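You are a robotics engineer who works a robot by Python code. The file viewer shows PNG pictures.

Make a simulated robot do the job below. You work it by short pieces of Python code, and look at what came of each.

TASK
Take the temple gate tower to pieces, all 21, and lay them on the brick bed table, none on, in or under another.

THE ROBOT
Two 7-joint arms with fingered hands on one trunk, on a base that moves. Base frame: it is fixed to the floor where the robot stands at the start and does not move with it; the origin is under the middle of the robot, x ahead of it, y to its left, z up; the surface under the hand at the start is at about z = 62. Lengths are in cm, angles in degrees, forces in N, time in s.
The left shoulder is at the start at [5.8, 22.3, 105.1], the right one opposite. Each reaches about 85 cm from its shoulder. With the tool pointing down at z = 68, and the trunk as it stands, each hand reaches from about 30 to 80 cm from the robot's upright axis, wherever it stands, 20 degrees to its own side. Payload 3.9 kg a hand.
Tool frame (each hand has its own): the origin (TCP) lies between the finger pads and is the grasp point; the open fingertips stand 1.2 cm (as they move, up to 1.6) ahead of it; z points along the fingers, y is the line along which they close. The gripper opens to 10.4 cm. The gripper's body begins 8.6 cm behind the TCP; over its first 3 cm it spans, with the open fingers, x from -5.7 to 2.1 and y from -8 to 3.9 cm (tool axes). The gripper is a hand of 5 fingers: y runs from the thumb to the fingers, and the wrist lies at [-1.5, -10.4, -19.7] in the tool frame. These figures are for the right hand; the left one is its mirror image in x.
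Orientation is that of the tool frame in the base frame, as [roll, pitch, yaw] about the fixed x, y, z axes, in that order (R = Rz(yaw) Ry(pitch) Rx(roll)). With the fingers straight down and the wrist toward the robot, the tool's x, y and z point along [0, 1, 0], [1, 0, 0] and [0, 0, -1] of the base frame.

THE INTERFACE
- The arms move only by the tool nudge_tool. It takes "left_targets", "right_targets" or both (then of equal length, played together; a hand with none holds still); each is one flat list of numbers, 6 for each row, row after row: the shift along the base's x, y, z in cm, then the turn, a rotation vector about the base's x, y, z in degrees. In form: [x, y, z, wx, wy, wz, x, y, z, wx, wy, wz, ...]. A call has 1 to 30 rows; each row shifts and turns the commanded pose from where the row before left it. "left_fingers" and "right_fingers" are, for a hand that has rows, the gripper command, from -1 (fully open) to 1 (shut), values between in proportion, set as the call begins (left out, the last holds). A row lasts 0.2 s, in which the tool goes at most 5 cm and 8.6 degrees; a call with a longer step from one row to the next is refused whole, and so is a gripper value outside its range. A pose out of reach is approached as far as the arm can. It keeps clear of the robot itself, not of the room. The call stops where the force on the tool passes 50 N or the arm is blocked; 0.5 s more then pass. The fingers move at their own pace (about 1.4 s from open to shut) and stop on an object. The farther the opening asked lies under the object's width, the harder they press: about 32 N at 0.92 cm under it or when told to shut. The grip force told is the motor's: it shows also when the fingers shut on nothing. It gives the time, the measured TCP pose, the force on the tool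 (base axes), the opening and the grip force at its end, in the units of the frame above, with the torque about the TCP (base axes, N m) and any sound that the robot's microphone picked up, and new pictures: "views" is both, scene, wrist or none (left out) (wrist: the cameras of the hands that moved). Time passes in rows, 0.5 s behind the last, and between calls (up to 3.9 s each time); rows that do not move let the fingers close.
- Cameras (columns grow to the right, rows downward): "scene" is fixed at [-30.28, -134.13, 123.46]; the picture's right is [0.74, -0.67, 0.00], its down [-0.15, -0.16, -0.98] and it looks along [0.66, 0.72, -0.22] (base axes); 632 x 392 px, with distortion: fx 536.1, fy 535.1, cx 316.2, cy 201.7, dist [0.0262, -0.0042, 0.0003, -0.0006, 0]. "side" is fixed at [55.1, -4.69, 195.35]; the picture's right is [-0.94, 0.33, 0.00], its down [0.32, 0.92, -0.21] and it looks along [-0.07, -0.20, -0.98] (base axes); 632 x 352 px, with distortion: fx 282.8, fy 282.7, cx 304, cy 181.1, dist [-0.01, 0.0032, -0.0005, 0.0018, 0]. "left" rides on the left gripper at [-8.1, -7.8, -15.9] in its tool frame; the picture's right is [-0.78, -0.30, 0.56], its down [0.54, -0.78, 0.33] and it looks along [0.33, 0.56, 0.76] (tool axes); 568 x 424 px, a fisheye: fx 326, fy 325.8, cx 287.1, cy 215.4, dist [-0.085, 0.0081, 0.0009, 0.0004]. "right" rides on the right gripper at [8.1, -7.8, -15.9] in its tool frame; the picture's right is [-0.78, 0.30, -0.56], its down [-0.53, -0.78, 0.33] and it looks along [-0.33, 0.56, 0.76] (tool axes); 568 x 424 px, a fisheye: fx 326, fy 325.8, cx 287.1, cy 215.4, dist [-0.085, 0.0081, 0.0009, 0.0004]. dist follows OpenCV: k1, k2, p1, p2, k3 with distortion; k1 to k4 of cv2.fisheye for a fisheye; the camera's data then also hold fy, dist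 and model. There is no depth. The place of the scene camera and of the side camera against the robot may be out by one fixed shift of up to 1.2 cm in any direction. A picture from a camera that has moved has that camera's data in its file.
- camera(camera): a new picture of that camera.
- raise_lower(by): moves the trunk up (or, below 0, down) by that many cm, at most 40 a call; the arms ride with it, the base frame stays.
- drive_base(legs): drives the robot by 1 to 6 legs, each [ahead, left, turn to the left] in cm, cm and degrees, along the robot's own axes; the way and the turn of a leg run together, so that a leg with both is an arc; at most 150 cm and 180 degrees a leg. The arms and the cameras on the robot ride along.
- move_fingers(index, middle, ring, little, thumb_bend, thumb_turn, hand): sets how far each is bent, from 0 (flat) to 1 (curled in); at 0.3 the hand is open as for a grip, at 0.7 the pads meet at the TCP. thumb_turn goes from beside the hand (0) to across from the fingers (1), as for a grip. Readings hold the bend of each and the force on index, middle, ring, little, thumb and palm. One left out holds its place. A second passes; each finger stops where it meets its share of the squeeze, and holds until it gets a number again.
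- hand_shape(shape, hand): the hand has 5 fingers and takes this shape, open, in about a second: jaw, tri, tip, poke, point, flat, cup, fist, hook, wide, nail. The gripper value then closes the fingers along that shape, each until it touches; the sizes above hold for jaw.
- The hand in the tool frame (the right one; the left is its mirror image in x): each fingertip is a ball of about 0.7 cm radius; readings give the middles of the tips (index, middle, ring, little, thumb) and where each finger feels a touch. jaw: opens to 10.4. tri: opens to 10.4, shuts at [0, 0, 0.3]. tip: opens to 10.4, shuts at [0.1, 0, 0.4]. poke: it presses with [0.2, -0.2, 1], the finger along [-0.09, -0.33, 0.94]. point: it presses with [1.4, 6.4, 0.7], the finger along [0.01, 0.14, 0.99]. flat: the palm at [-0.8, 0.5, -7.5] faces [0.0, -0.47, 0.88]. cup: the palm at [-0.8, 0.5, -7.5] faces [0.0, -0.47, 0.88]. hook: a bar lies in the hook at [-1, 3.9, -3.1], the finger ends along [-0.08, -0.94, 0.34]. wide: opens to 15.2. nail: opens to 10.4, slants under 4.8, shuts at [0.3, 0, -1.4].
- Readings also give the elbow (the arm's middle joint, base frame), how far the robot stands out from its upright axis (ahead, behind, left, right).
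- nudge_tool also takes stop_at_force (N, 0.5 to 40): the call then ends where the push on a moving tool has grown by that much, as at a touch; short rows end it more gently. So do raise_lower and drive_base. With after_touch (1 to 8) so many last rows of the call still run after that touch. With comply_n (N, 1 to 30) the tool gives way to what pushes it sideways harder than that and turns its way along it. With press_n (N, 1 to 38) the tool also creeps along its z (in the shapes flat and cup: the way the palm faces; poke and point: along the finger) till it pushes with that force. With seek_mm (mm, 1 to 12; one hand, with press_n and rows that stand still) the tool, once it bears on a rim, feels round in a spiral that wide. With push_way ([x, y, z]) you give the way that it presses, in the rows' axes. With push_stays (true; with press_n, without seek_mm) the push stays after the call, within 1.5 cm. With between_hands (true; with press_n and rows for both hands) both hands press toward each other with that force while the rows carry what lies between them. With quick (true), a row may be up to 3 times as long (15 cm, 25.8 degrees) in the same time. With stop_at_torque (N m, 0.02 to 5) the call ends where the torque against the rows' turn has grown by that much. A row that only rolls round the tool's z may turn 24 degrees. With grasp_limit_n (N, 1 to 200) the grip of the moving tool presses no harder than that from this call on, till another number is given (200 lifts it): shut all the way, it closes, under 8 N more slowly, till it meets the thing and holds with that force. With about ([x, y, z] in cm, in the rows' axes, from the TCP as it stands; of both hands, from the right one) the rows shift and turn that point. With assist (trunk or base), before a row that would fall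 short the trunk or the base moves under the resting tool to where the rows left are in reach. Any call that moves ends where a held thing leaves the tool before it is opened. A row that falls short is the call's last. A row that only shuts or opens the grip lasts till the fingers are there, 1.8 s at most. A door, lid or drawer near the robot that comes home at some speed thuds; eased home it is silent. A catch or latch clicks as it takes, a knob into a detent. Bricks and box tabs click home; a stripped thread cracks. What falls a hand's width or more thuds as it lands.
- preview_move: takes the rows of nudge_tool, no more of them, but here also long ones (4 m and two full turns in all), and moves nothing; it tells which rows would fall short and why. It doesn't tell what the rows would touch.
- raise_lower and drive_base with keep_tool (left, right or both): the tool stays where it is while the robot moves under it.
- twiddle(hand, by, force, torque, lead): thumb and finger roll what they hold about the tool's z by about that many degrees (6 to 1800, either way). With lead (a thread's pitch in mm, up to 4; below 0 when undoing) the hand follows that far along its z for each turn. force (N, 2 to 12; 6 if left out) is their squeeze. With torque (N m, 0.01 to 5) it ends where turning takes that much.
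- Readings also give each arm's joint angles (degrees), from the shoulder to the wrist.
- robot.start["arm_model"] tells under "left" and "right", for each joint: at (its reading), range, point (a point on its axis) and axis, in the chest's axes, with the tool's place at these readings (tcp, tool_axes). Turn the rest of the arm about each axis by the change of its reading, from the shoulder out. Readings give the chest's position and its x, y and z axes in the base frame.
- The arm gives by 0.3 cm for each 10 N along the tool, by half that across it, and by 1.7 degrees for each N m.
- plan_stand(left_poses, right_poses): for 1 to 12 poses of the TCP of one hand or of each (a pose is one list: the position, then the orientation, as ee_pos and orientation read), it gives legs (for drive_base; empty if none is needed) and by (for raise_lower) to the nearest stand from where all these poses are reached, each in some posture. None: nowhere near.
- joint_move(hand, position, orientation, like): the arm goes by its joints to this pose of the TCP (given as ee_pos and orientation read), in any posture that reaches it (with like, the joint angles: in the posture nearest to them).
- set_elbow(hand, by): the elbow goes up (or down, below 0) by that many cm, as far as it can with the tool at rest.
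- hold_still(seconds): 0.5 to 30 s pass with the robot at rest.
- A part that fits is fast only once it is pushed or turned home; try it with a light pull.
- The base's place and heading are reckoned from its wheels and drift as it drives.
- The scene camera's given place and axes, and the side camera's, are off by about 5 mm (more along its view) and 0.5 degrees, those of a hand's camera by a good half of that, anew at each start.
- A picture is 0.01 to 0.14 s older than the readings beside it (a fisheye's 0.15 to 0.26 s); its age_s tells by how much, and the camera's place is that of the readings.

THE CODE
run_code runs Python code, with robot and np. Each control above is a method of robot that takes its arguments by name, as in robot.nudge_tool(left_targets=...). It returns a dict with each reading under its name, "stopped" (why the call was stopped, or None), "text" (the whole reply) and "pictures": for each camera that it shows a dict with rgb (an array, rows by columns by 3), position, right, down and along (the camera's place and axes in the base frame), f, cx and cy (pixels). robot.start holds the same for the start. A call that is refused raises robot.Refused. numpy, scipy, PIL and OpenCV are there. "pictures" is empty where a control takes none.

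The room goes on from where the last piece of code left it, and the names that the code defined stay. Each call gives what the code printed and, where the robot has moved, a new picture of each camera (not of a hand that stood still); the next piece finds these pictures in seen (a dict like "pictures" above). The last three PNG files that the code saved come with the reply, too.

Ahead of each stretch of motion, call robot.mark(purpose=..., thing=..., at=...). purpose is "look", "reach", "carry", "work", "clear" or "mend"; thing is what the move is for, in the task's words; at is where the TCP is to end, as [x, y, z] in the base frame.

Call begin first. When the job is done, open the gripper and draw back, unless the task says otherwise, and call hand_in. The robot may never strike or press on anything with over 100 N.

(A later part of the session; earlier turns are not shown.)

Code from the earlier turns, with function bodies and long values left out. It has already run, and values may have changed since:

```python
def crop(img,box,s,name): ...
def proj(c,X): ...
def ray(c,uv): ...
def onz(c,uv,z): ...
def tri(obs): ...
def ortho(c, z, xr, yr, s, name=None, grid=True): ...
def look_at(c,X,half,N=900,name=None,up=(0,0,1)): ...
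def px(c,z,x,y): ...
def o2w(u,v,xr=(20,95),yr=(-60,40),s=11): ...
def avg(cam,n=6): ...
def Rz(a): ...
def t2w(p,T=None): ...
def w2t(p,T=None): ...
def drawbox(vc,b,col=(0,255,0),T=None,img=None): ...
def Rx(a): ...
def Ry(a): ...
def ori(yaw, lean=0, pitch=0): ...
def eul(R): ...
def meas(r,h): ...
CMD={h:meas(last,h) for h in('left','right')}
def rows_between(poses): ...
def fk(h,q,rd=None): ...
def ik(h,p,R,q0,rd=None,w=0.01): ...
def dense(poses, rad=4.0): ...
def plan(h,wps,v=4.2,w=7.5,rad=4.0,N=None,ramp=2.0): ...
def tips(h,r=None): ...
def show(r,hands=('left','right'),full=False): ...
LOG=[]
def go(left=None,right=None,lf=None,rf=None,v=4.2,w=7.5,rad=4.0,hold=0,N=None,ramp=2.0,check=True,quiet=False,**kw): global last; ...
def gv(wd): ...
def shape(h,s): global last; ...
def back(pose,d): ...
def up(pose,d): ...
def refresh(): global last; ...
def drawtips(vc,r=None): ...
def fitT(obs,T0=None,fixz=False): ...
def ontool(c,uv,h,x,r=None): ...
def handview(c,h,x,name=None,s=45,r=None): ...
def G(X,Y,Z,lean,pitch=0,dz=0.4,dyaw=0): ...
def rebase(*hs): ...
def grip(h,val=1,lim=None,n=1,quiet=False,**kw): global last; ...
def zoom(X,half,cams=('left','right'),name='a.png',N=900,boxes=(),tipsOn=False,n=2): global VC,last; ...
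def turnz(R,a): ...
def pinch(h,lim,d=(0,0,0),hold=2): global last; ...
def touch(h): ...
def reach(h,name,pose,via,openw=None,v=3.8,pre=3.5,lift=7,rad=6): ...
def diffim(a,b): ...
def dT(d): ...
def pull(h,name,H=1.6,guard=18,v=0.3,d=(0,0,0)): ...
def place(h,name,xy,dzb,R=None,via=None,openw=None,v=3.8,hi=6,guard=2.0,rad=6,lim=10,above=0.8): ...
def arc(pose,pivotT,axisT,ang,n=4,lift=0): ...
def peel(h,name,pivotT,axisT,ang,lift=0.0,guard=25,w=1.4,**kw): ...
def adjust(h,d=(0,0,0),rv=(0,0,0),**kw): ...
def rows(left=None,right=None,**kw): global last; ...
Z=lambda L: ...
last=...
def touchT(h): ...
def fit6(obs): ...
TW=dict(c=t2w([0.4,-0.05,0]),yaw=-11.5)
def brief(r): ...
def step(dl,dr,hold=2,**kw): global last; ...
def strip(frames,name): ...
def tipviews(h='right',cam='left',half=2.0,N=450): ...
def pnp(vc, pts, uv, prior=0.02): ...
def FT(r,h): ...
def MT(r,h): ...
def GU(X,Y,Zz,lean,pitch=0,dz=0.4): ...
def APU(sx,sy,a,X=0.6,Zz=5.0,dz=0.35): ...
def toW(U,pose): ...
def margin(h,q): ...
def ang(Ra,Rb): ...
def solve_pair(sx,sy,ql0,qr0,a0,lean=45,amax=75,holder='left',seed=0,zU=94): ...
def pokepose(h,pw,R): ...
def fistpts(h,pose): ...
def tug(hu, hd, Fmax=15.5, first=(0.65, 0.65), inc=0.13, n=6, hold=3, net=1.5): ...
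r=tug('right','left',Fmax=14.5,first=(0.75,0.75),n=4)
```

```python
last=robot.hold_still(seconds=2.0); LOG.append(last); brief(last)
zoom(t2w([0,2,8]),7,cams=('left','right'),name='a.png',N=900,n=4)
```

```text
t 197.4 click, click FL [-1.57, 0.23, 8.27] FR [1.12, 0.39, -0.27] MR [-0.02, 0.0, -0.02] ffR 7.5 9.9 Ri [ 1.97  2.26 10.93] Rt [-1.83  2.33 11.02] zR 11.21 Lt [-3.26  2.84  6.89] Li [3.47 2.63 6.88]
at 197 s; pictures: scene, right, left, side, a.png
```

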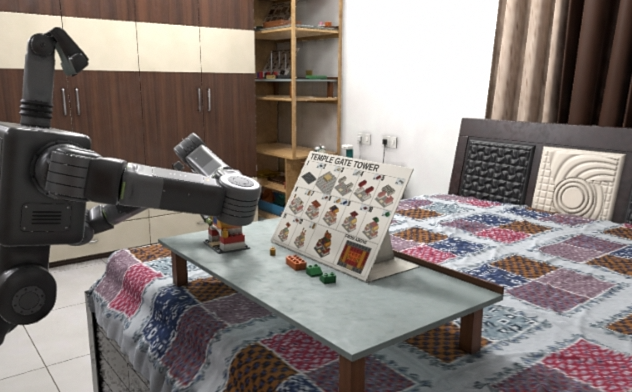

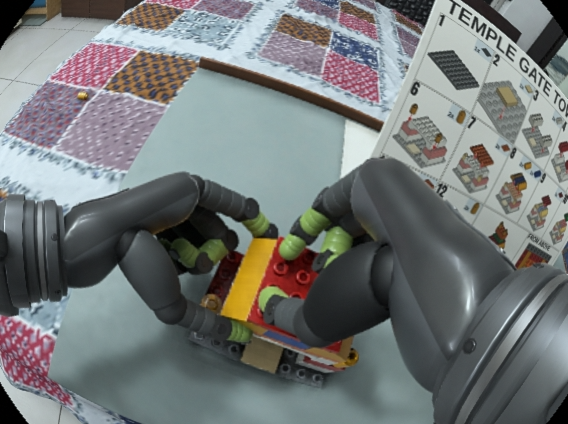

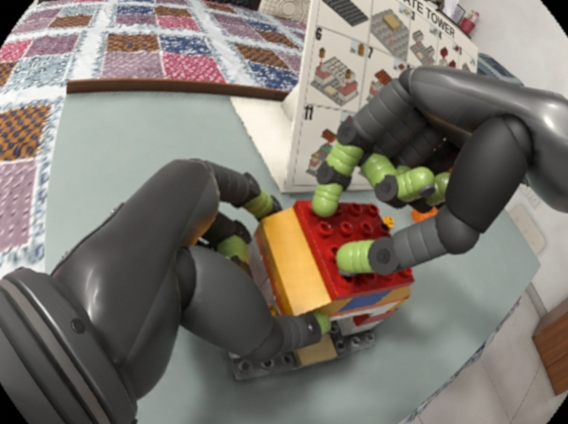

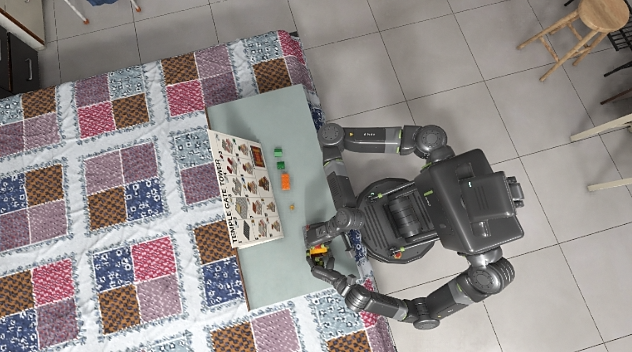

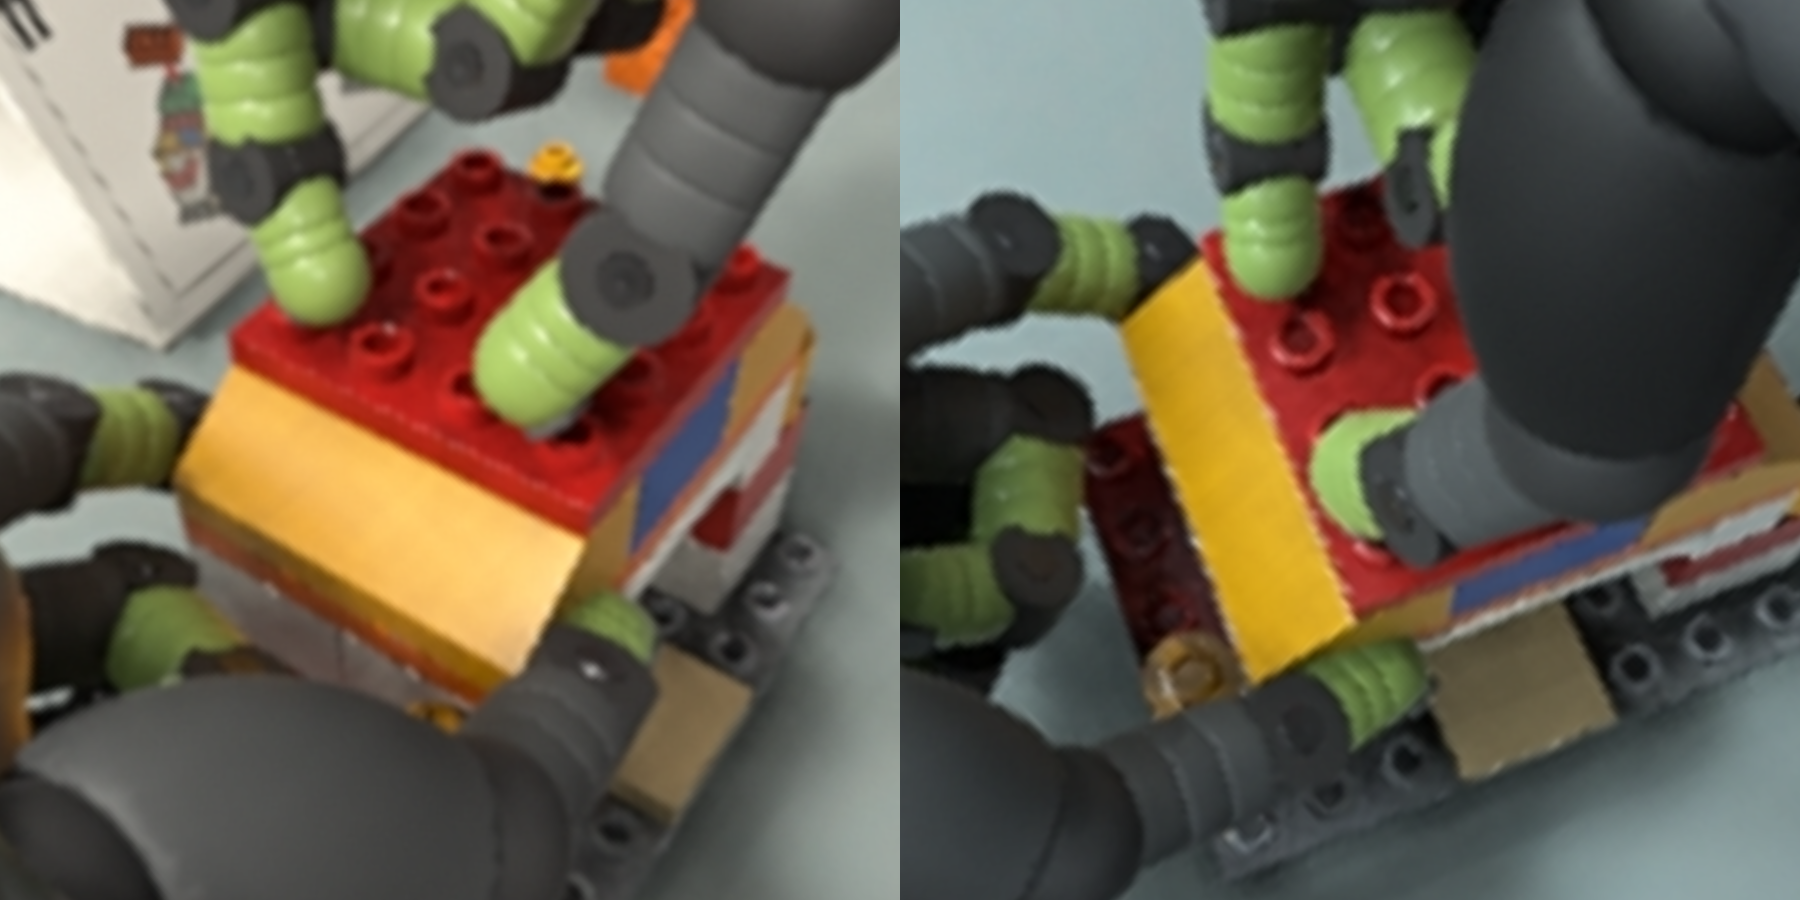

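```python
robot.mark(purpose='reach',thing='roof unit and right pillar',at=G(0,1.2,8.05,48)[0].tolist())
rebase('right')
r=step((0,0,0.6),(0,0,0.9),hold=0)
pR=G(0,-8.5,7.5,-48)
r=go(left=[(CMD['left'][0]+[0,0,0.2],CMD['left'][1]),G(0,6.0,11.0,52)],right=[G(0,1.2,13.5,-20),G(0,-4,12.5,-35),pR],lf=gv(8.5),rf=gv(8.5),v=3,ramp=2.5,rad=3)
shape('left','tri')
show(last,full=True)
zoom(t2w([0,0,6]),9,cams=('left','right'),name='a.png',N=900,boxes=('rplate','rL','rR','tile'),tipsOn=True,n=3)
```

```text
t 198.1  FL None FR None MR [0.01, 0.01, 0.01] ffR 0.0 0.1 Ri [ 2.87  2.17 11.05] Rt [-2.51  2.15 11.03] zR 11.38 Lt [-3.18  2.82  6.8 ] Li [3.49 2.59 6.9 ] stopped in row 1 (right hand): the held thing left the tool; the commanded pose is now the measured one
L p [52.56  1.79 87.36] T [-0.1   6.31 11.11] err [-0.1   0.01 -0.14] [-0.1 -0.2 -0.3] F [-0.1, 1.0, 0.0] M [-0.01, -0.03, 0.02] w 8.85 g 0.0 ff [0.1, 0.1, 0.0, 0.0, 0.0, 0.0]
R p [ 49.9  -13.14  84.14] T [ 0.   -8.86  7.89] err [-0.01 -0.06  0.12] [-0.1 -0.2  0.1] F [-0.7, -0.2, 0.7] M [0.01, 0.01, 0.03] w 8.48 g 0.1 ff [0.0, 0.0, 0.0, 0.1, 0.0, 0.0]
left tri [[-0.73, 5.36, 0.4], [0.9, 5.37, 0.49], [2.55, -0.69, -5.52], [3.59, -0.9, -6.14], [0.01, -6.02, 0.11]] [0.32, 0.34, 0.95, 0.96, 0.33, 0.98] 10.09
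L p [52.56  1.78 87.36] T [-0.1   6.3  11.11] err [-0.1   0.   -0.14] [-0.1 -0.2 -0.3] F [0.7, -0.2, -0.4] M [-0.02, 0.01, 0.02] w 10.09 g 0.1 ff [0.1, 0.0, 0.1, 0.0, 0.1, 0.0]
   tipsT [[5.26, 5.51, 11.46], [5.27, 6.44, 10.12], [-0.77, 12.23, 12.49], [-0.97, 13.35, 12.05], [-6.12, 6.25, 11.02]] q [47.5, 27.7, -30.2, 108.8, 61.8, -64.1, 52.1]
R p [ 49.89 -13.14  84.13] T [-0.01 -8.86  7.88] err [-0.02 -0.06  0.11] [-0.1 -0.2  0.1] F [0.5, -0.8, -0.4] M [0.01, 0.0, -0.03] w 8.48 g 0.1 ff [0.0, 0.1, 0.0, 0.0, 0.0, 0.1]
   tipsT [[4.87, -8.59, 7.68], [-0.42, -12.94, 10.42], [-0.8, -14.61, 9.65], [-0.76, -15.91, 9.34], [-4.97, -8.64, 7.65]] q [57.3, 63.4, -59.1, 125.9, -138.4, 42.1, -83.4]
at 202 s; pictures: scene, right, left, side, a.png
```

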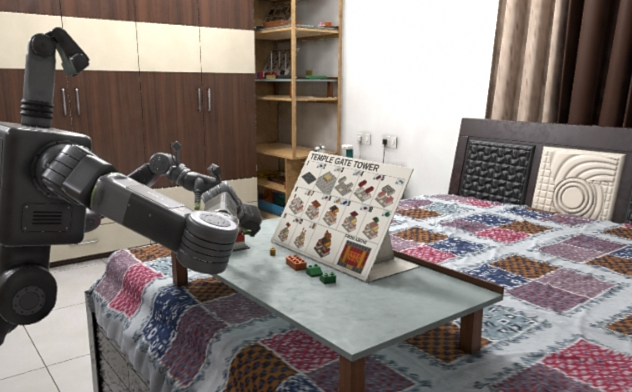

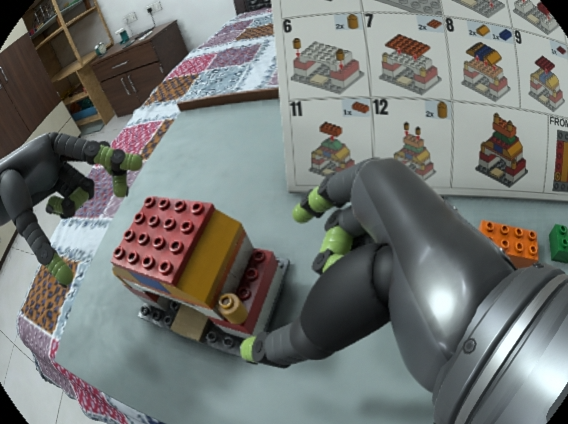

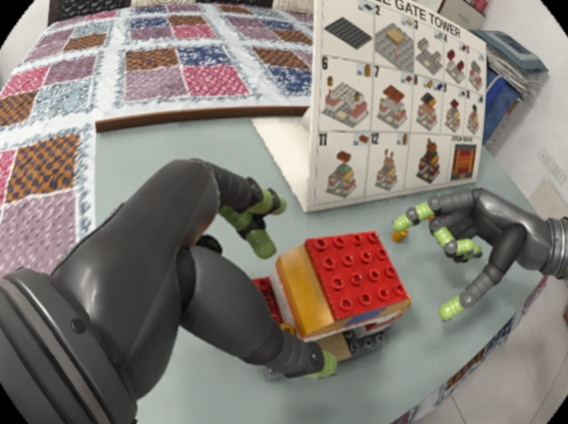

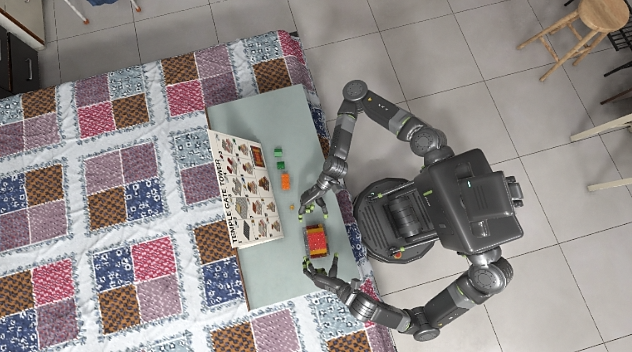

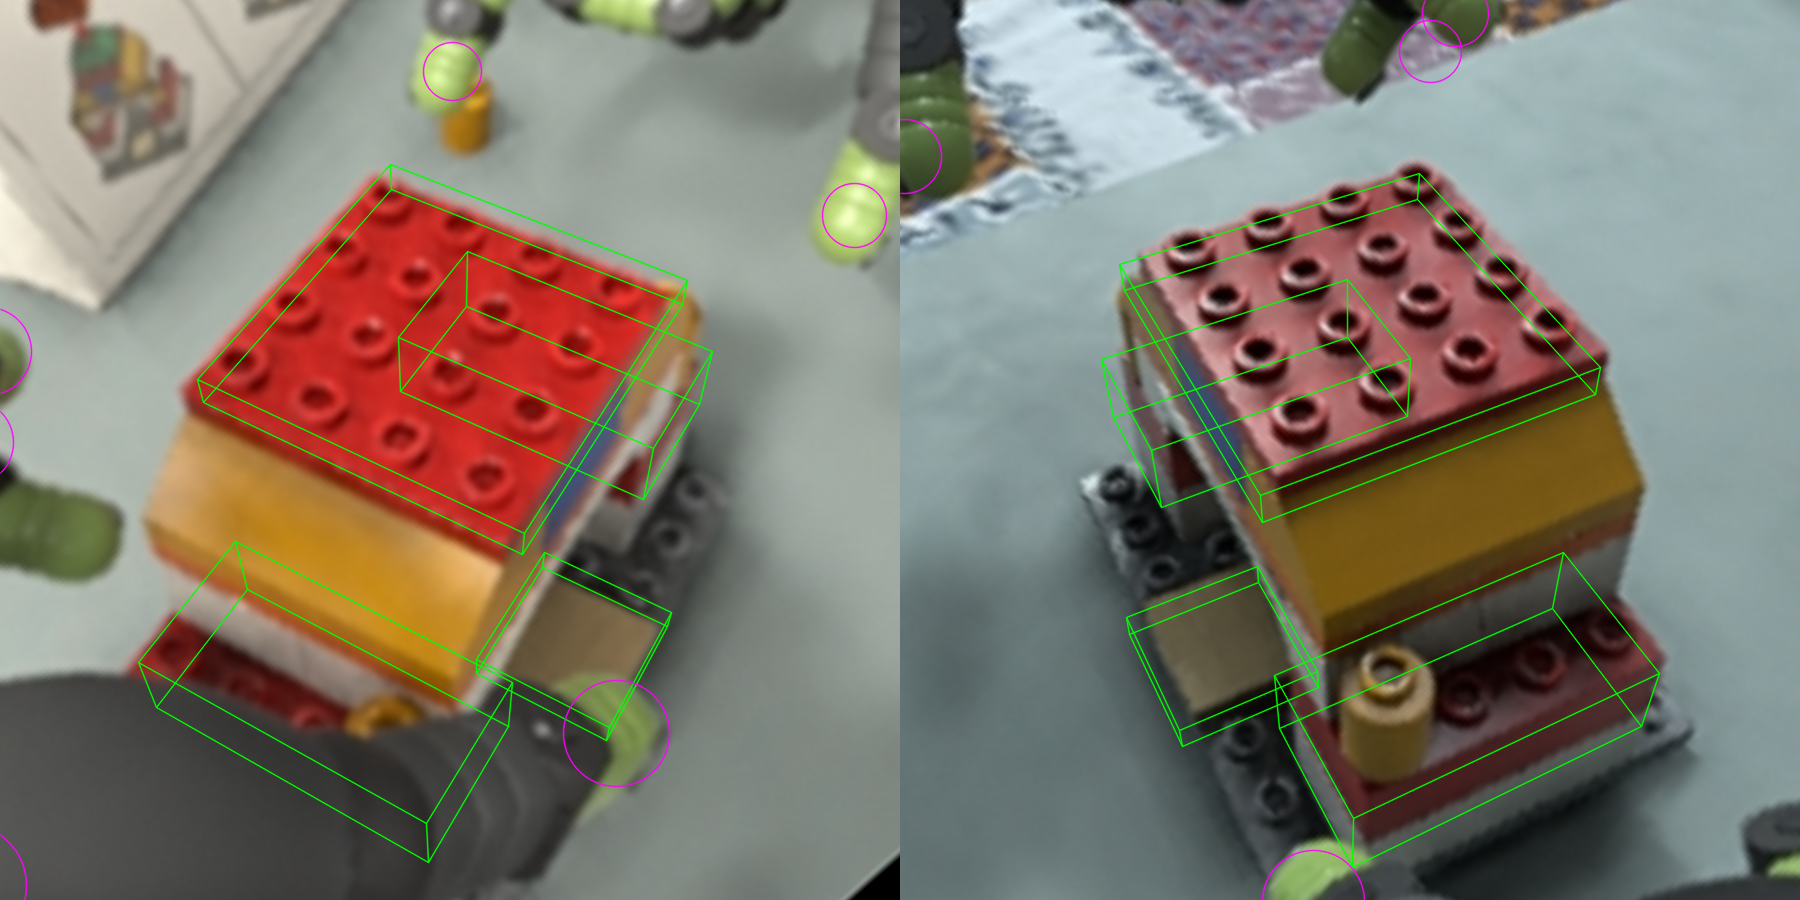

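```python
TW['c']=t2w([0.25,0.3,0])
r=go(left=[G(0,1.3,8.1,48)],right=[G(0,-5.0,3.45,-52)],lf=gv(7.8),rf=gv(7.8),v=2.2,ramp=1.8,hold=1)
show(r,full=True)
last=robot.move_fingers(hand='left',index=0.8,thumb_bend=0.8); LOG.append(last)
print(last['left_finger forces'],last['left_bend'],last['left_gripper_force'],last['left_fingertips'],last['left_touch'],last['stopped'])
```

```text
L p [51.94 -2.65 84.49] T [-0.15  1.53  8.24] err [-0.16 -0.04 -0.13] [ 0.1 -0.3 -0. ] F [0.5, -0.5, 1.0] M [0.01, 0.01, 0.02] w 7.73 g 0.0 ff [0.0, 0.0, 0.2, 0.0, 0.0, 0.1]
R p [50.7  -9.42 79.98] T [-0.14 -5.35  3.73] err [-0.14 -0.01  0.03] [-0.3  0.1  0.2] F [-0.4, -0.4, -0.2] M [-0.04, 0.0, 0.02] w 7.9 g 0.0 ff [0.0, 0.0, 0.0, 0.0, 0.0, 0.0]
L p [51.94 -2.65 84.49] T [-0.15  1.53  8.24] err [-0.16 -0.04 -0.13] [ 0.1 -0.3 -0. ] F [0.5, -0.5, 1.0] M [0.01, 0.01, 0.02] w 7.73 g 0.0 ff [0.0, 0.0, 0.2, 0.0, 0.0, 0.1]
   tipsT [[4.3, 0.69, 8.52], [4.43, 1.84, 7.3], [-0.81, 7.33, 10.08], [-1.01, 8.52, 9.66], [-4.83, 1.29, 8.0]] q [47.7, 22.3, -36.5, 108.4, 51.1, -64.5, 55.8]
R p [50.7  -9.42 79.98] T [-0.14 -5.35  3.73] err [-0.14 -0.01  0.03] [-0.3  0.1  0.2] F [-0.4, -0.4, -0.2] M [-0.04, 0.0, 0.02] w 7.9 g 0.0 ff [0.0, 0.0, 0.0, 0.0, 0.0, 0.0]
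   tipsT [[4.49, -5.06, 3.51], [-0.48, -9.58, 5.94], [-0.92, -11.21, 5.12], [-0.94, -12.37, 4.56], [-4.83, -5.18, 3.52]] q [50.4, 55.3, -59.2, 121.2, -149.5, 38.6, -78.9]
[18.5, 1.8, 0.0, 0.1, 22.5, 0.0] [0.4, 0.38, 0.95, 0.96, 0.36, 1.0] 21.7 [[-1.11, 4.52, 0.55], [0.92, 4.92, 0.48], [2.53, -0.65, -5.54], [3.64, -0.85, -6.14], [-0.06, -2.6, 0.63]] [[-1.19, 4.21, 0.56], [0.86, 4.31, 0.35], None, None, [-0.06, -2.08, 0.61]] None
at 205 s; pictures: scene, right, left, side
```

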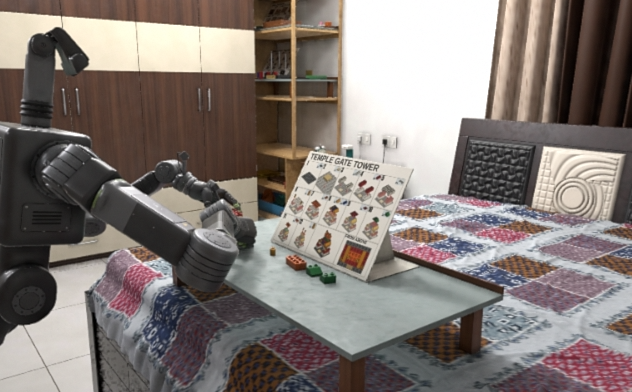

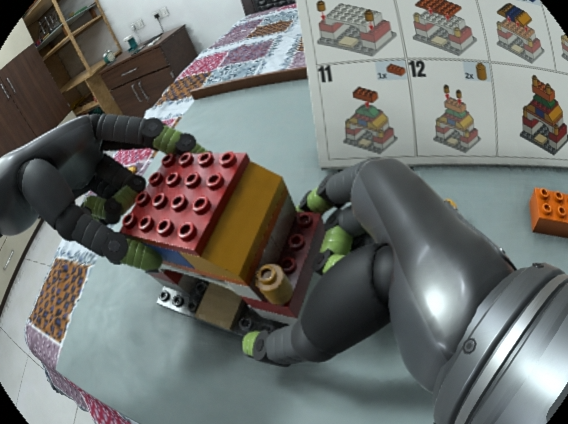

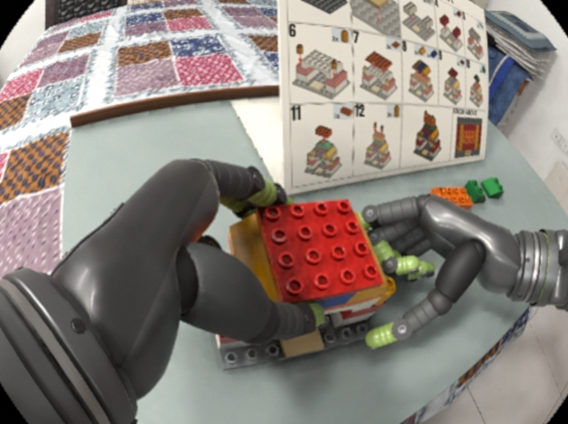

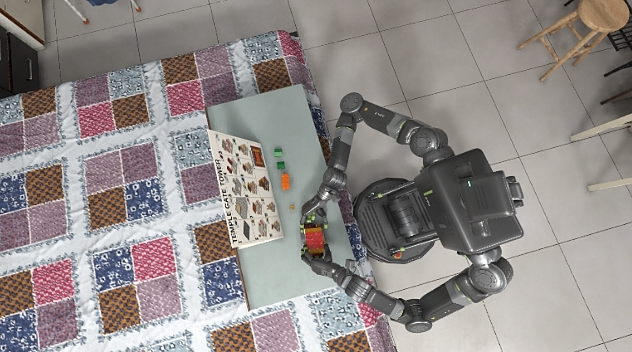

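```python
print(last['right_finger forces'],last['left_wrist_force'],last['right_wrist_force'],last.get('heard'))
last=robot.move_fingers(hand='left',middle=0.8); LOG.append(last)
print(last['left_finger forces'],last['left_bend'],last['left_gripper_force'],last['left_fingertips'],last['left_touch'],last['stopped'],last['left_wrist_force'],last['right_finger forces'])
zoom(t2w([0,0,6]),9,cams=('left','right'),name='a.png',N=900,boxes=('rplate','rL','rR','tile'),tipsOn=True,n=3)
```

```text
[0.7, 0.0, 0.0, 0.0, 0.0, 0.0] [-3.2, 0.8, 3.5] [0.6, -0.1, 0.6] None
[15.1, 8.1, 0.0, 0.1, 23.8, 0.1] [0.4, 0.39, 0.95, 0.96, 0.36, 1.0] 23.6 [[-1.11, 4.52, 0.55], [1.01, 4.69, 0.47], [2.53, -0.65, -5.54], [3.64, -0.85, -6.14], [-0.08, -2.73, 0.58]] [[-1.13, 4.04, 0.49], [1.03, 4.16, 0.41], None, None, [0.0, -2.14, 0.59]] None [-0.8, -0.2, 3.8] [1.1, 0.1, 0.0, 0.0, 0.1, 0.1]
at 206 s; pictures: scene, side, a.png
```

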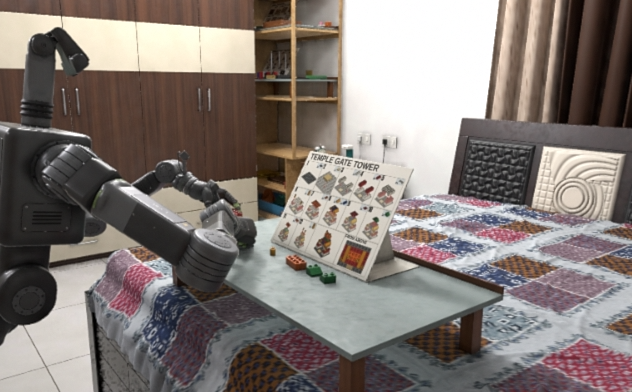

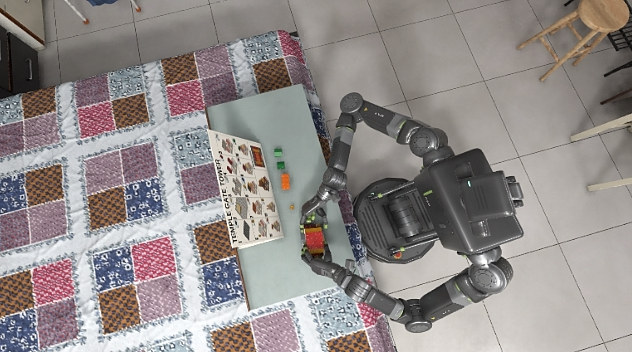

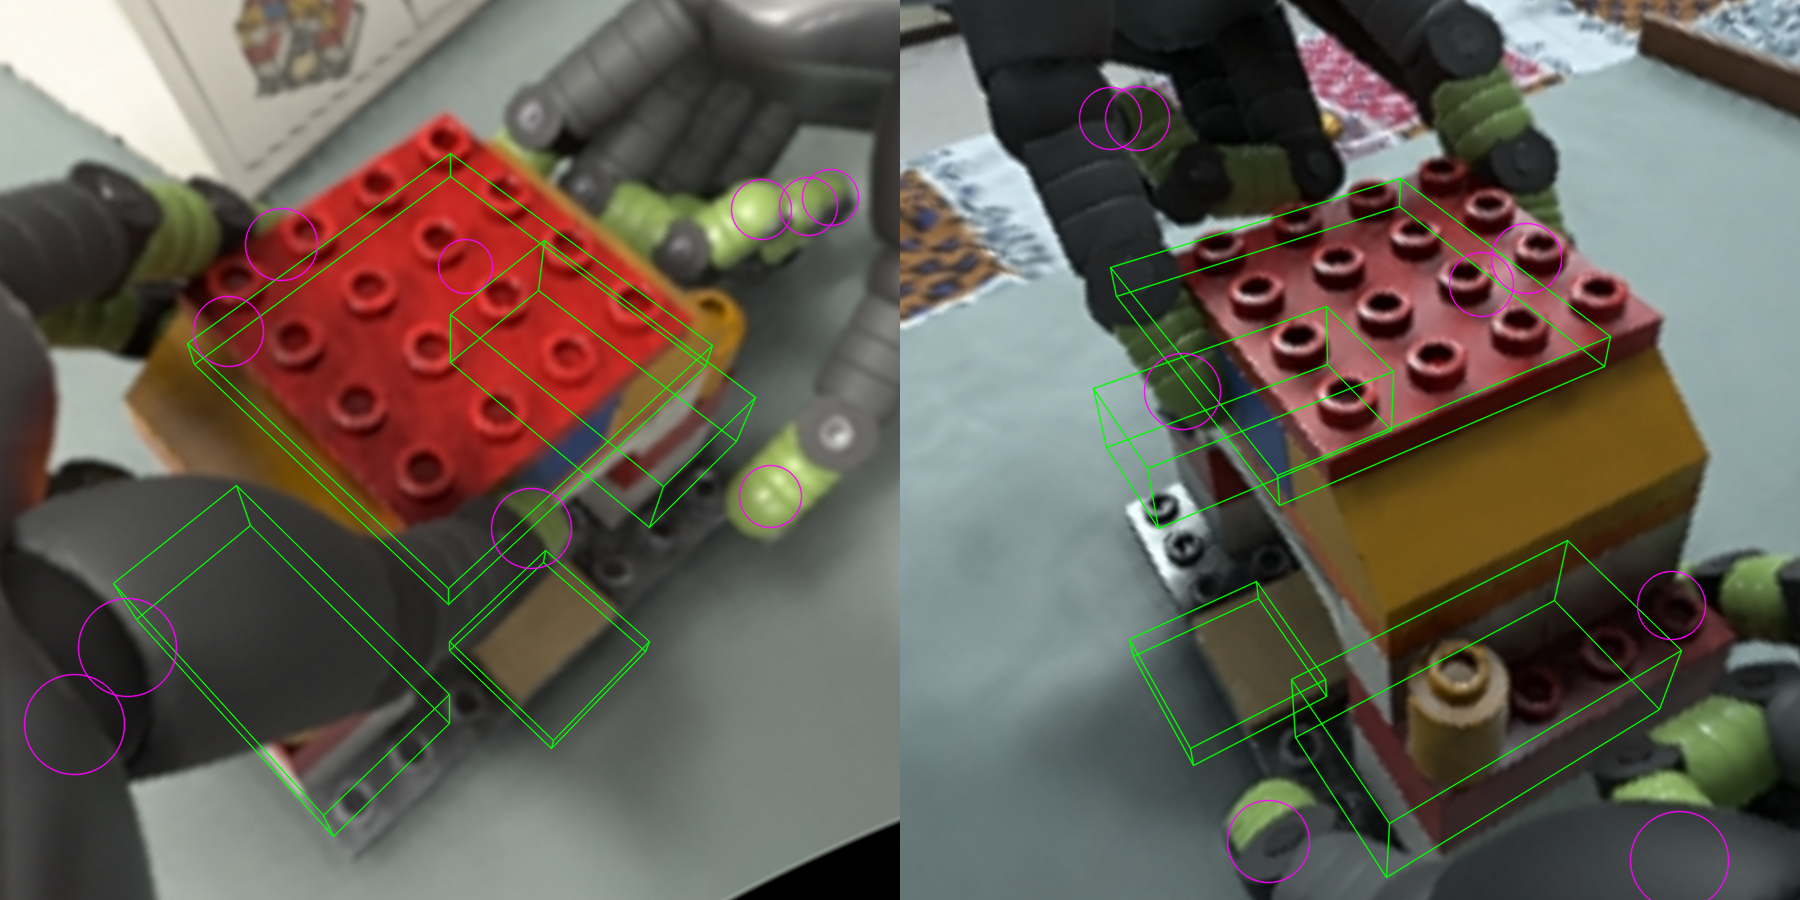

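```python
robot.mark(purpose='reach',thing='roof unit and right pillar',at=(CMD['left'][0]+dT([0.9,0,0.1])).tolist())
r=step((0.9,0,0.15),(0.9,0,0),hold=3,left_fingers=1,grasp_limit_n=200)
print(touchT('left'),r['left_finger forces'],r['left_fingertips'])
r=grip('right',1,lim=22,n=3)
print(touchT('right'),FT(r,'left'),FT(r,'right'))
```

```text
t 207.8  FL [-0.41, 0.07, -1.14] FR [0.06, -0.01, 0.0] MR [-0.01, 0.0, 0.01] ffR 0.1 0.1 Ri [ 5.5  -5.09  3.39] Rt [-3.86 -5.23  3.45] zR 3.66 Lt [-2.49  1.2   8.08] Li [4.75 0.47 8.98] 
[array([4.25, 0.45, 8.96]), array([4.46, 1.75, 7.49]), None, None, array([-2.02,  1.18,  8.21])] [12.3, 12.9, 0.1, 0.0, 25.1, 0.0] [[-0.97, 4.0, 0.37], [0.93, 3.93, 0.24], [2.44, -0.57, -6.44], [3.65, -0.68, -6.85], [0.16, -3.24, 0.4]]
R p [51.63 -9.65 79.94] T [ 0.82 -5.41  3.69] err [-0.1  -0.08 -0.01] [-0.3 -0.1  0.1] F [0.6, -0.4, 0.5] M [-0.01, -0.01, -0.04] w 5.59 g 21.8 ff [21.2, 0.0, 0.0, 0.1, 21.3, 0.0]
   tipsT [[4.53, -5.07, 3.44], [0.42, -10.36, 6.44], [0.09, -11.84, 5.6], [-0.0, -13.05, 5.05], [-2.68, -5.18, 3.5]] q [51.6, 54.9, -59.6, 119.3, -147.9, 37.8, -80.3]
[array([ 4.2 , -5.11,  3.39]), None, None, None, array([-2.17, -5.2 ,  3.52])] [-0.06 -0.1  -1.58] [-0.  -0.2  0.2]
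at 210 s; pictures: scene, right, left, side
```

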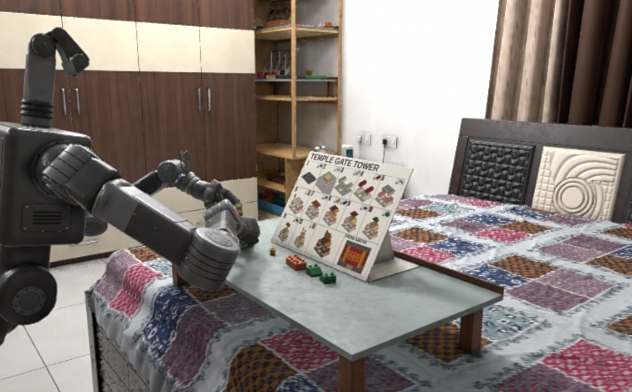

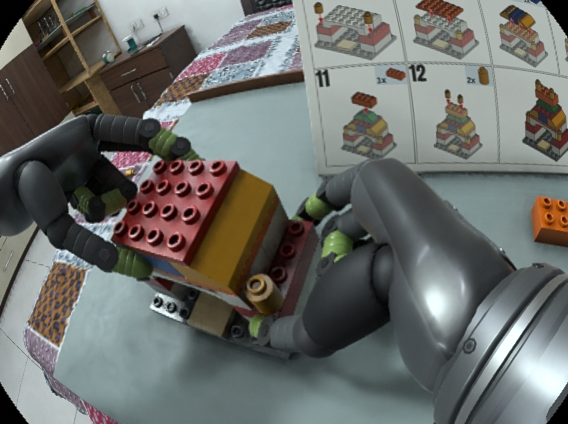

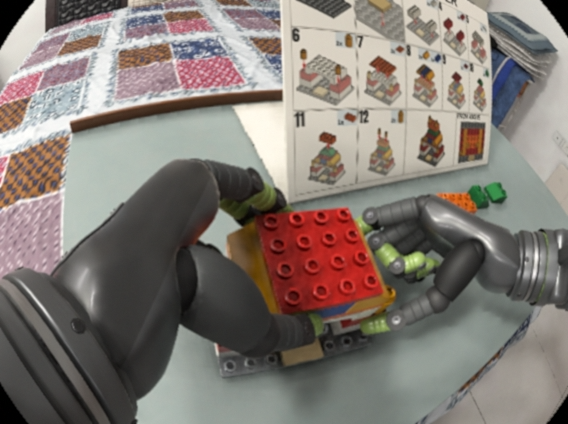

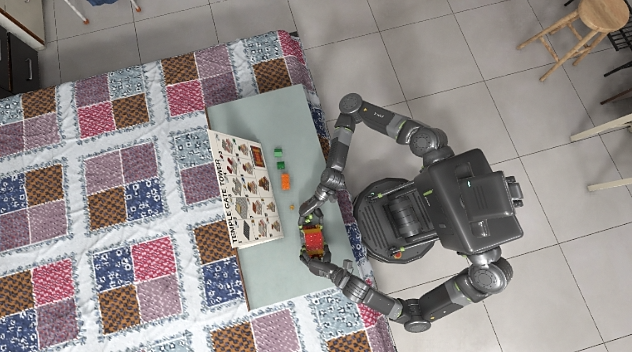

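```python
print(last['text'][:1500])
TW['c']=t2w([1.0,0,0])
zoom(t2w([0,0,6]),9,cams=('left','right'),name='a.png',N=900,boxes=('rplate','rL','rR','tile'),tipsOn=True,n=3)
```

```text
t: 209.8
left_ee_pos: [52.79, -2.93, 84.72]
left_orientation: [179.6, 47.8, 79.3]
left_wrist_force: [0.1, -0.2, -1.6]
left_mean force: [-0.08, -0.09, -1.58]
left_moment: [0.04, 0.06, 0.0]
left_grip_width: 5.18
left_gripper_force: 32.0
left_shape: tri
left_bend: [0.45, 0.45, 1.0, 1.0, 0.54, 1.0]
left_finger forces: [12.0, 12.4, 0.0, 0.0, 24.8, 0.1]
left_fingertips: [[-1.1, 3.82, 0.42], [1.01, 4.02, 0.36], [2.51, -0.36, -6.6], [3.72, -0.6, -7.1], [-0.06, -3.2, 0.39]]
left_touch: [[-1.1, 3.51, 0.39], [1.0, 3.54, 0.34], -, -, [-0.01, -2.83, 0.43]]
left_joint angles: [48.8, 21.7, -36.5, 106.6, 51.6, -64.5, 55.1]
left_elbow: [26.62, 33.37, 82.12]
right_ee_pos: [51.63, -9.65, 79.94]
right_orientation: [179.8, -51.7, 79.8]
right_wrist_force: [0.6, -0.4, 0.5]
right_mean force: [-0.04, -0.2, 0.2]
right_moment: [-0.01, -0.01, -0.04]
right_grip_width: 5.59
right_gripper_force: 21.8
right_shape: tip
right_bend: [0.46, 0.99, 1.0, 1.0, 0.51, 1.0]
right_finger forces: [21.2, 0.0, 0.0, 0.1, 21.3, 0.0]
right_fingertips: [[0.0, 3.71, 0.42], [-0.91, -0.41, -5.59], [-2.49, -0.74, -6.23], [-3.67, -0.84, -6.84], [0.0, -3.5, 0.3]]
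right_touch: [[-0.06, 3.38, 0.42], -, -, -, [0.0, -2.99, 0.27]]
right_joint angles: [51.6, 54.9, -59.6, 119.3, -147.9, 37.8, -80.3]
right_elbow: [20.0, -48.22, 90.75]
right joints allow a turn about the tool's z of: [320.0, -150.0]
trunk travel left (down, up): [-17.5, 21.7]
robot x, y, heading: [-0.1, -0.04, -0.1]
stands out: [60.3, 42.4, 40.7, 55.7]
chest position: [2.06
at 210 s; pictures: a.png
```

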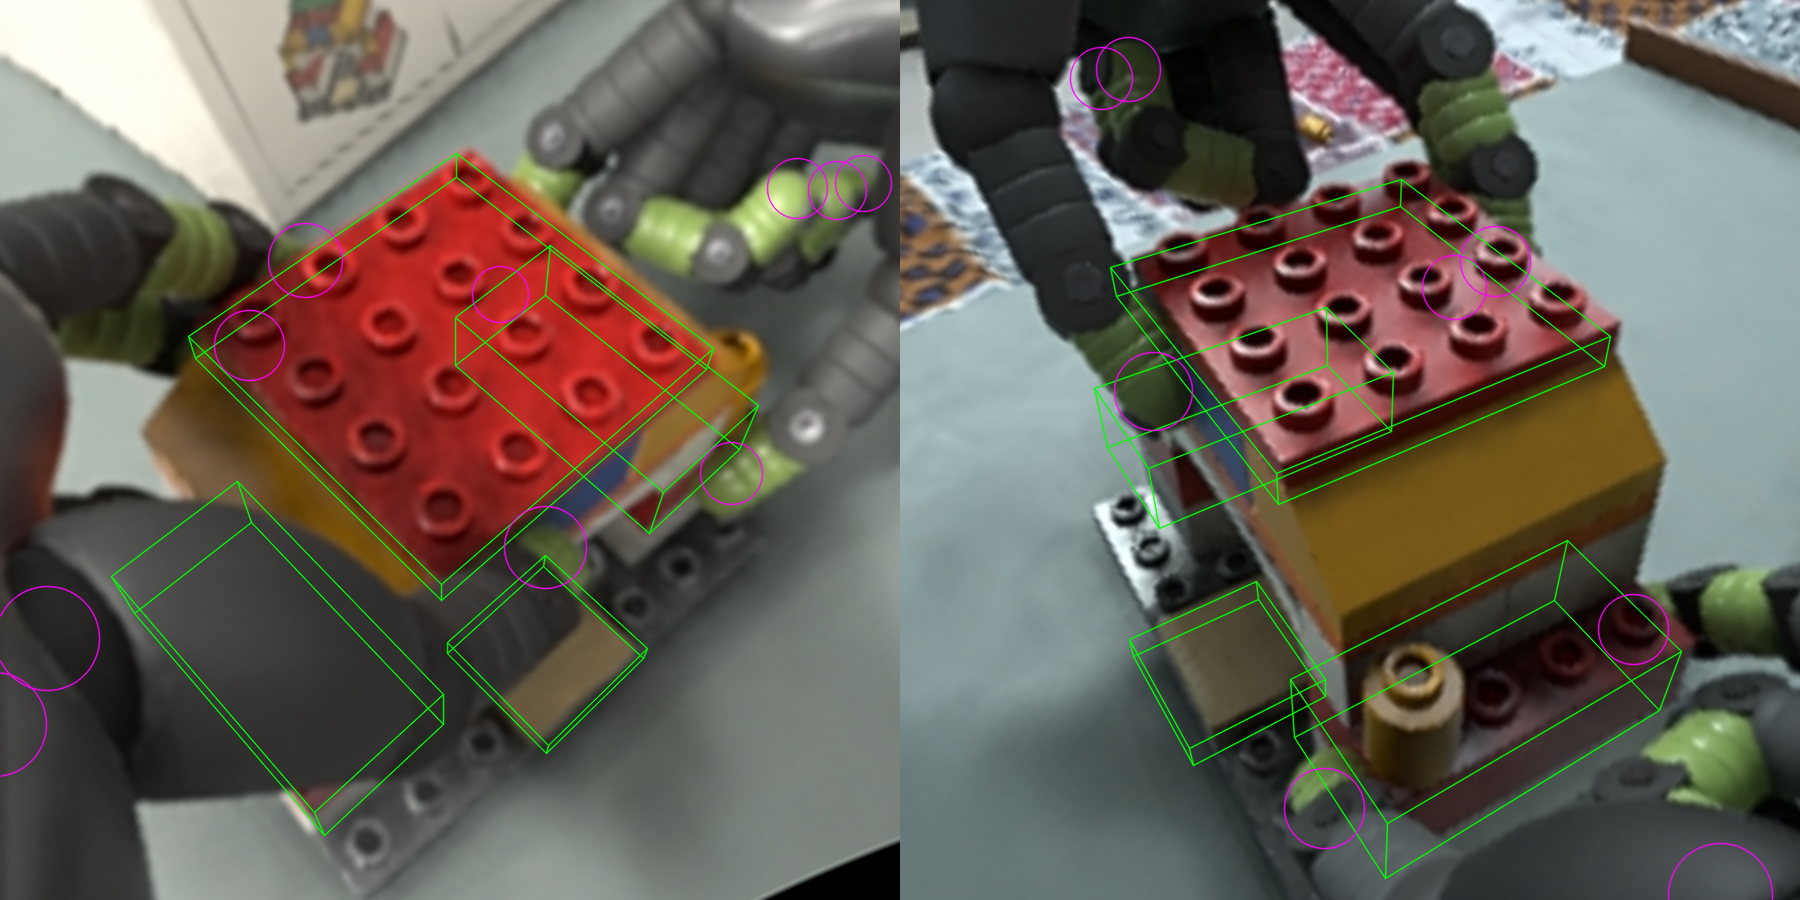

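```python
import linecache
ks=[k for k in linecache.cache if not k.endswith('.py') or 'piece' in k or 'code' in k]
print(ks[:80])
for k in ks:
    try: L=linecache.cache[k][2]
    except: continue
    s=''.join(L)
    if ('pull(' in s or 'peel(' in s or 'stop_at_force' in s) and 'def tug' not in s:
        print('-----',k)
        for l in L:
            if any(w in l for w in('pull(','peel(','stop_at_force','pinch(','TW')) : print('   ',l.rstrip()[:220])
```

```text
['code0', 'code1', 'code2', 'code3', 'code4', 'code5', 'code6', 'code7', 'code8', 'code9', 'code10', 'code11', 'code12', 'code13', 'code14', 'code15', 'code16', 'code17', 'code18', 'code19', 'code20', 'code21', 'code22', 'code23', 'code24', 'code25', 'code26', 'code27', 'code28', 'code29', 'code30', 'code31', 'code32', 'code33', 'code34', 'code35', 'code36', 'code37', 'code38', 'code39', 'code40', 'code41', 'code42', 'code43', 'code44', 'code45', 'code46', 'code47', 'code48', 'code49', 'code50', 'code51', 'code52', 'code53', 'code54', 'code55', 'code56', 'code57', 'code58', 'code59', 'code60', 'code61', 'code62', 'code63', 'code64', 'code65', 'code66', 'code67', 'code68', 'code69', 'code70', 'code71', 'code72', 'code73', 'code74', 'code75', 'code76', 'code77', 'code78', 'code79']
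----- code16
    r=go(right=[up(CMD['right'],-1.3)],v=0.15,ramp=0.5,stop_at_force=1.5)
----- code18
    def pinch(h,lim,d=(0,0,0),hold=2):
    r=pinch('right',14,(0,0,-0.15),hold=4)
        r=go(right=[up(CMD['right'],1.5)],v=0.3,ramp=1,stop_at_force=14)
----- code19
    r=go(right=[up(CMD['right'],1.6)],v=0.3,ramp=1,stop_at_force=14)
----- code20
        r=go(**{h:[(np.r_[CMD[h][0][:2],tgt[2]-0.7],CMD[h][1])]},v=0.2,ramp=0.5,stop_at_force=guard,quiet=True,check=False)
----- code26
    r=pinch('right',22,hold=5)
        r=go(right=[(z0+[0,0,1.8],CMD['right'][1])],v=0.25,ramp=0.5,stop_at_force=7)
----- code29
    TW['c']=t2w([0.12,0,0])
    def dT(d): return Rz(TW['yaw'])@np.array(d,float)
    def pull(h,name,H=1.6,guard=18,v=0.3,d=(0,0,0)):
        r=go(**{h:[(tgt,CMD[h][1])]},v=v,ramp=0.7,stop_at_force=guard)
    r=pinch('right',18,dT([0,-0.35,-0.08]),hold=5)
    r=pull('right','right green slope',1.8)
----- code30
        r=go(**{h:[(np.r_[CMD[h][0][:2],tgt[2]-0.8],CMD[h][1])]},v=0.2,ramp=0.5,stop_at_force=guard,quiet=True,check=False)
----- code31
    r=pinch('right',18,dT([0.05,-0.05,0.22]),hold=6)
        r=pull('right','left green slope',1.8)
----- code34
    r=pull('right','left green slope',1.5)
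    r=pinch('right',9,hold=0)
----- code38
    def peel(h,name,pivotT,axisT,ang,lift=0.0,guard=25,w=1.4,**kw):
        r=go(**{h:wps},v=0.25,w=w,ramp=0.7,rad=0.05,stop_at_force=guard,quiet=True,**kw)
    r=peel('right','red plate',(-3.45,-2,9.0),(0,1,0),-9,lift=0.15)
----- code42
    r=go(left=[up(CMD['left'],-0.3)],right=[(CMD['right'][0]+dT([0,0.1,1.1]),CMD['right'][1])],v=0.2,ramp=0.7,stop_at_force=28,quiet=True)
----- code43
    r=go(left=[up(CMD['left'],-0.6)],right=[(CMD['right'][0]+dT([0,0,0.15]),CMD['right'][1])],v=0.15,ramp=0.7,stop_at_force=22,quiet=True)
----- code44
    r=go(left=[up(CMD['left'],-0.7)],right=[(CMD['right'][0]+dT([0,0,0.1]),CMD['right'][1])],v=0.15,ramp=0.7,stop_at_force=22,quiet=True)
at 210 s; pictures: none, as the robot has not moved
```

```python
r=step((0.1,0,-0.25),(0,0,-0.2),hold=1,left_fingers=gv(7.0))
r=grip('left',1,lim=200,n=3); print(touchT('left'),r['left_fingertips'])
robot.mark(purpose='work',thing='arches with the roof (off the pillars)',at=(CMD['left'][0]+[0,0,2]).tolist())
r=step((0,0,0.45),(0,0,-0.15),hold=4); print(FT(r,'left'),MT(r,'left'),FT(r,'right'))
if not r.get('heard'):
    r=step((0,0,0.25),(0,0,-0.1),hold=4); print(FT(r,'left'),MT(r,'left'),FT(r,'right'))
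```

```text
t 210.7  FL None FR None MR [-0.02, 0.13, 0.05] ffR 21.6 21.4 Ri [ 3.51 -5.13  3.28] Rt [-3.73 -5.18  3.4 ] zR 3.54 Lt [-4.19  1.24  7.9 ] Li [4.49 0.51 8.79] 
L p [52.87 -2.84 84.47] T [-0.2   1.51  8.22] err [-0.21 -0.05 -0.05] [ 0.1 -0.3 -0.2] F [0.1, 0.1, 0.6] M [0.01, 0.01, -0.1] w 5.14 g 32.1 ff [15.8, 16.0, 0.1, 0.0, 31.3, 0.0]
   tipsT [[3.83, 0.67, 8.66], [3.89, 1.81, 7.27], [-0.86, 7.86, 10.58], [-0.87, 8.91, 10.13], [-3.31, 1.33, 7.95]] q [48.6, 21.8, -36.5, 106.2, 51.8, -64.0, 54.5]
[array([3.34, 0.61, 8.52]), array([3.54, 1.9 , 7.22]), None, None, array([-3.01,  1.35,  8.05])] [[-0.87, 4.04, 0.33], [0.93, 4.09, 0.42], [2.51, -0.67, -6.29], [3.55, -0.68, -6.76], [0.06, -3.11, 0.32]]
t 214.0  FL [-0.16, -1.03, -3.43] FR [-0.46, 0.34, 4.93] MR [0.02, 0.12, 0.06] ffR 21.3 21.5 Ri [ 3.63 -5.06  3.36] Rt [-3.61 -5.1   3.49] zR 3.63 Lt [-3.29  1.31  8.24] Li [3.68 0.61 8.83] 
[ 0.03 -1.04 -3.43] [ 4.12 -0.25  0.  ] [-0.51  0.25  4.93]
t 215.1  FL [-1.02, -2.46, -5.74] FR [0.57, 1.26, 6.63] MR [0.05, 0.12, 0.02] ffR 21.6 21.2 Ri [ 3.62 -5.07  3.4 ] Rt [-3.62 -5.1   3.5 ] zR 3.65 Lt [-3.55  1.09  8.52] Li [3.6  0.49 9.05] 
[-0.55 -2.6  -5.74] [ 6.08  0.11 -4.  ] [0.33 1.34 6.63]
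at 215 s; pictures: scene, left, side
```

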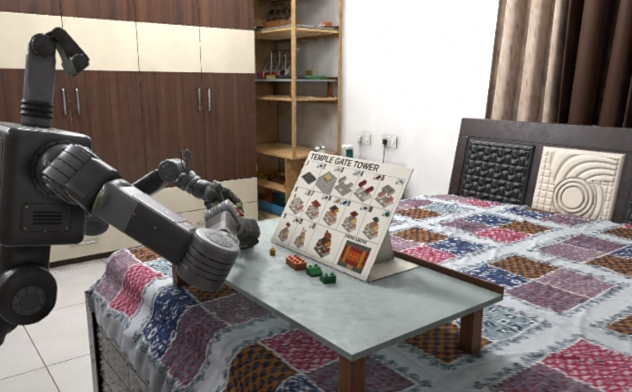

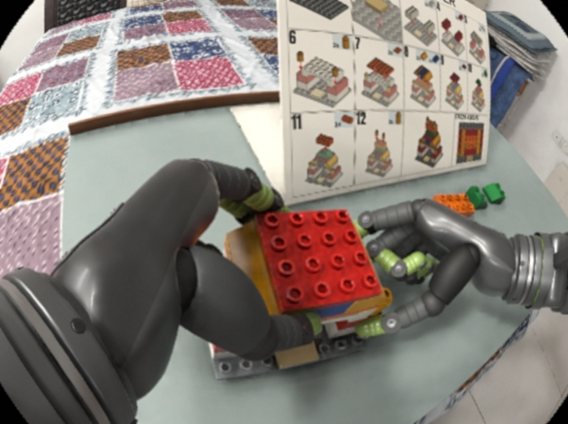

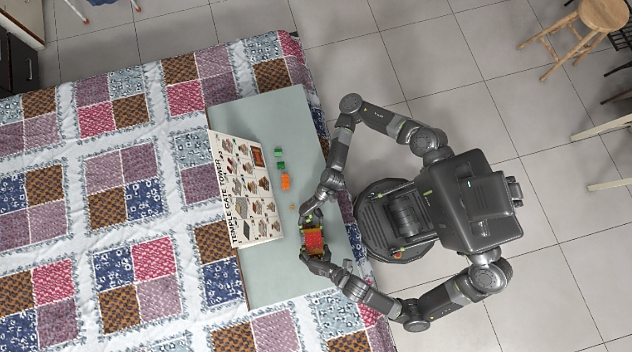

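```python
print([ (r['t'],r['heard']) for r in LOG if r.get('heard')])
last=robot.hold_still(seconds=1.0); LOG.append(last); brief(last)
zoom(t2w([0,-2,4.5]),7,cams=('left','right'),name='a.png',N=900,n=4)
```

```text
[(14.6, 'pop'), (30.6, 'pop'), (33.4, 'thud'), (41.3, 'pop, pop'), (57.2, 'pop'), (77.5, 'pop'), (177.6, 'pop, pop'), (178.2, 'pop, pop'), (197.4, 'click, click')]
t 216.1  FL [-1.24, -2.55, -5.44] FR [0.77, 1.6, 6.71] MR [0.1, 0.17, 0.04] ffR 21.8 21.1 Ri [ 3.62 -5.07  3.38] Rt [-3.62 -5.11  3.5 ] zR 3.64 Lt [-3.43  1.21  8.5 ] Li [3.59 0.47 9.05]
at 216 s; pictures: scene, side, a.png
```

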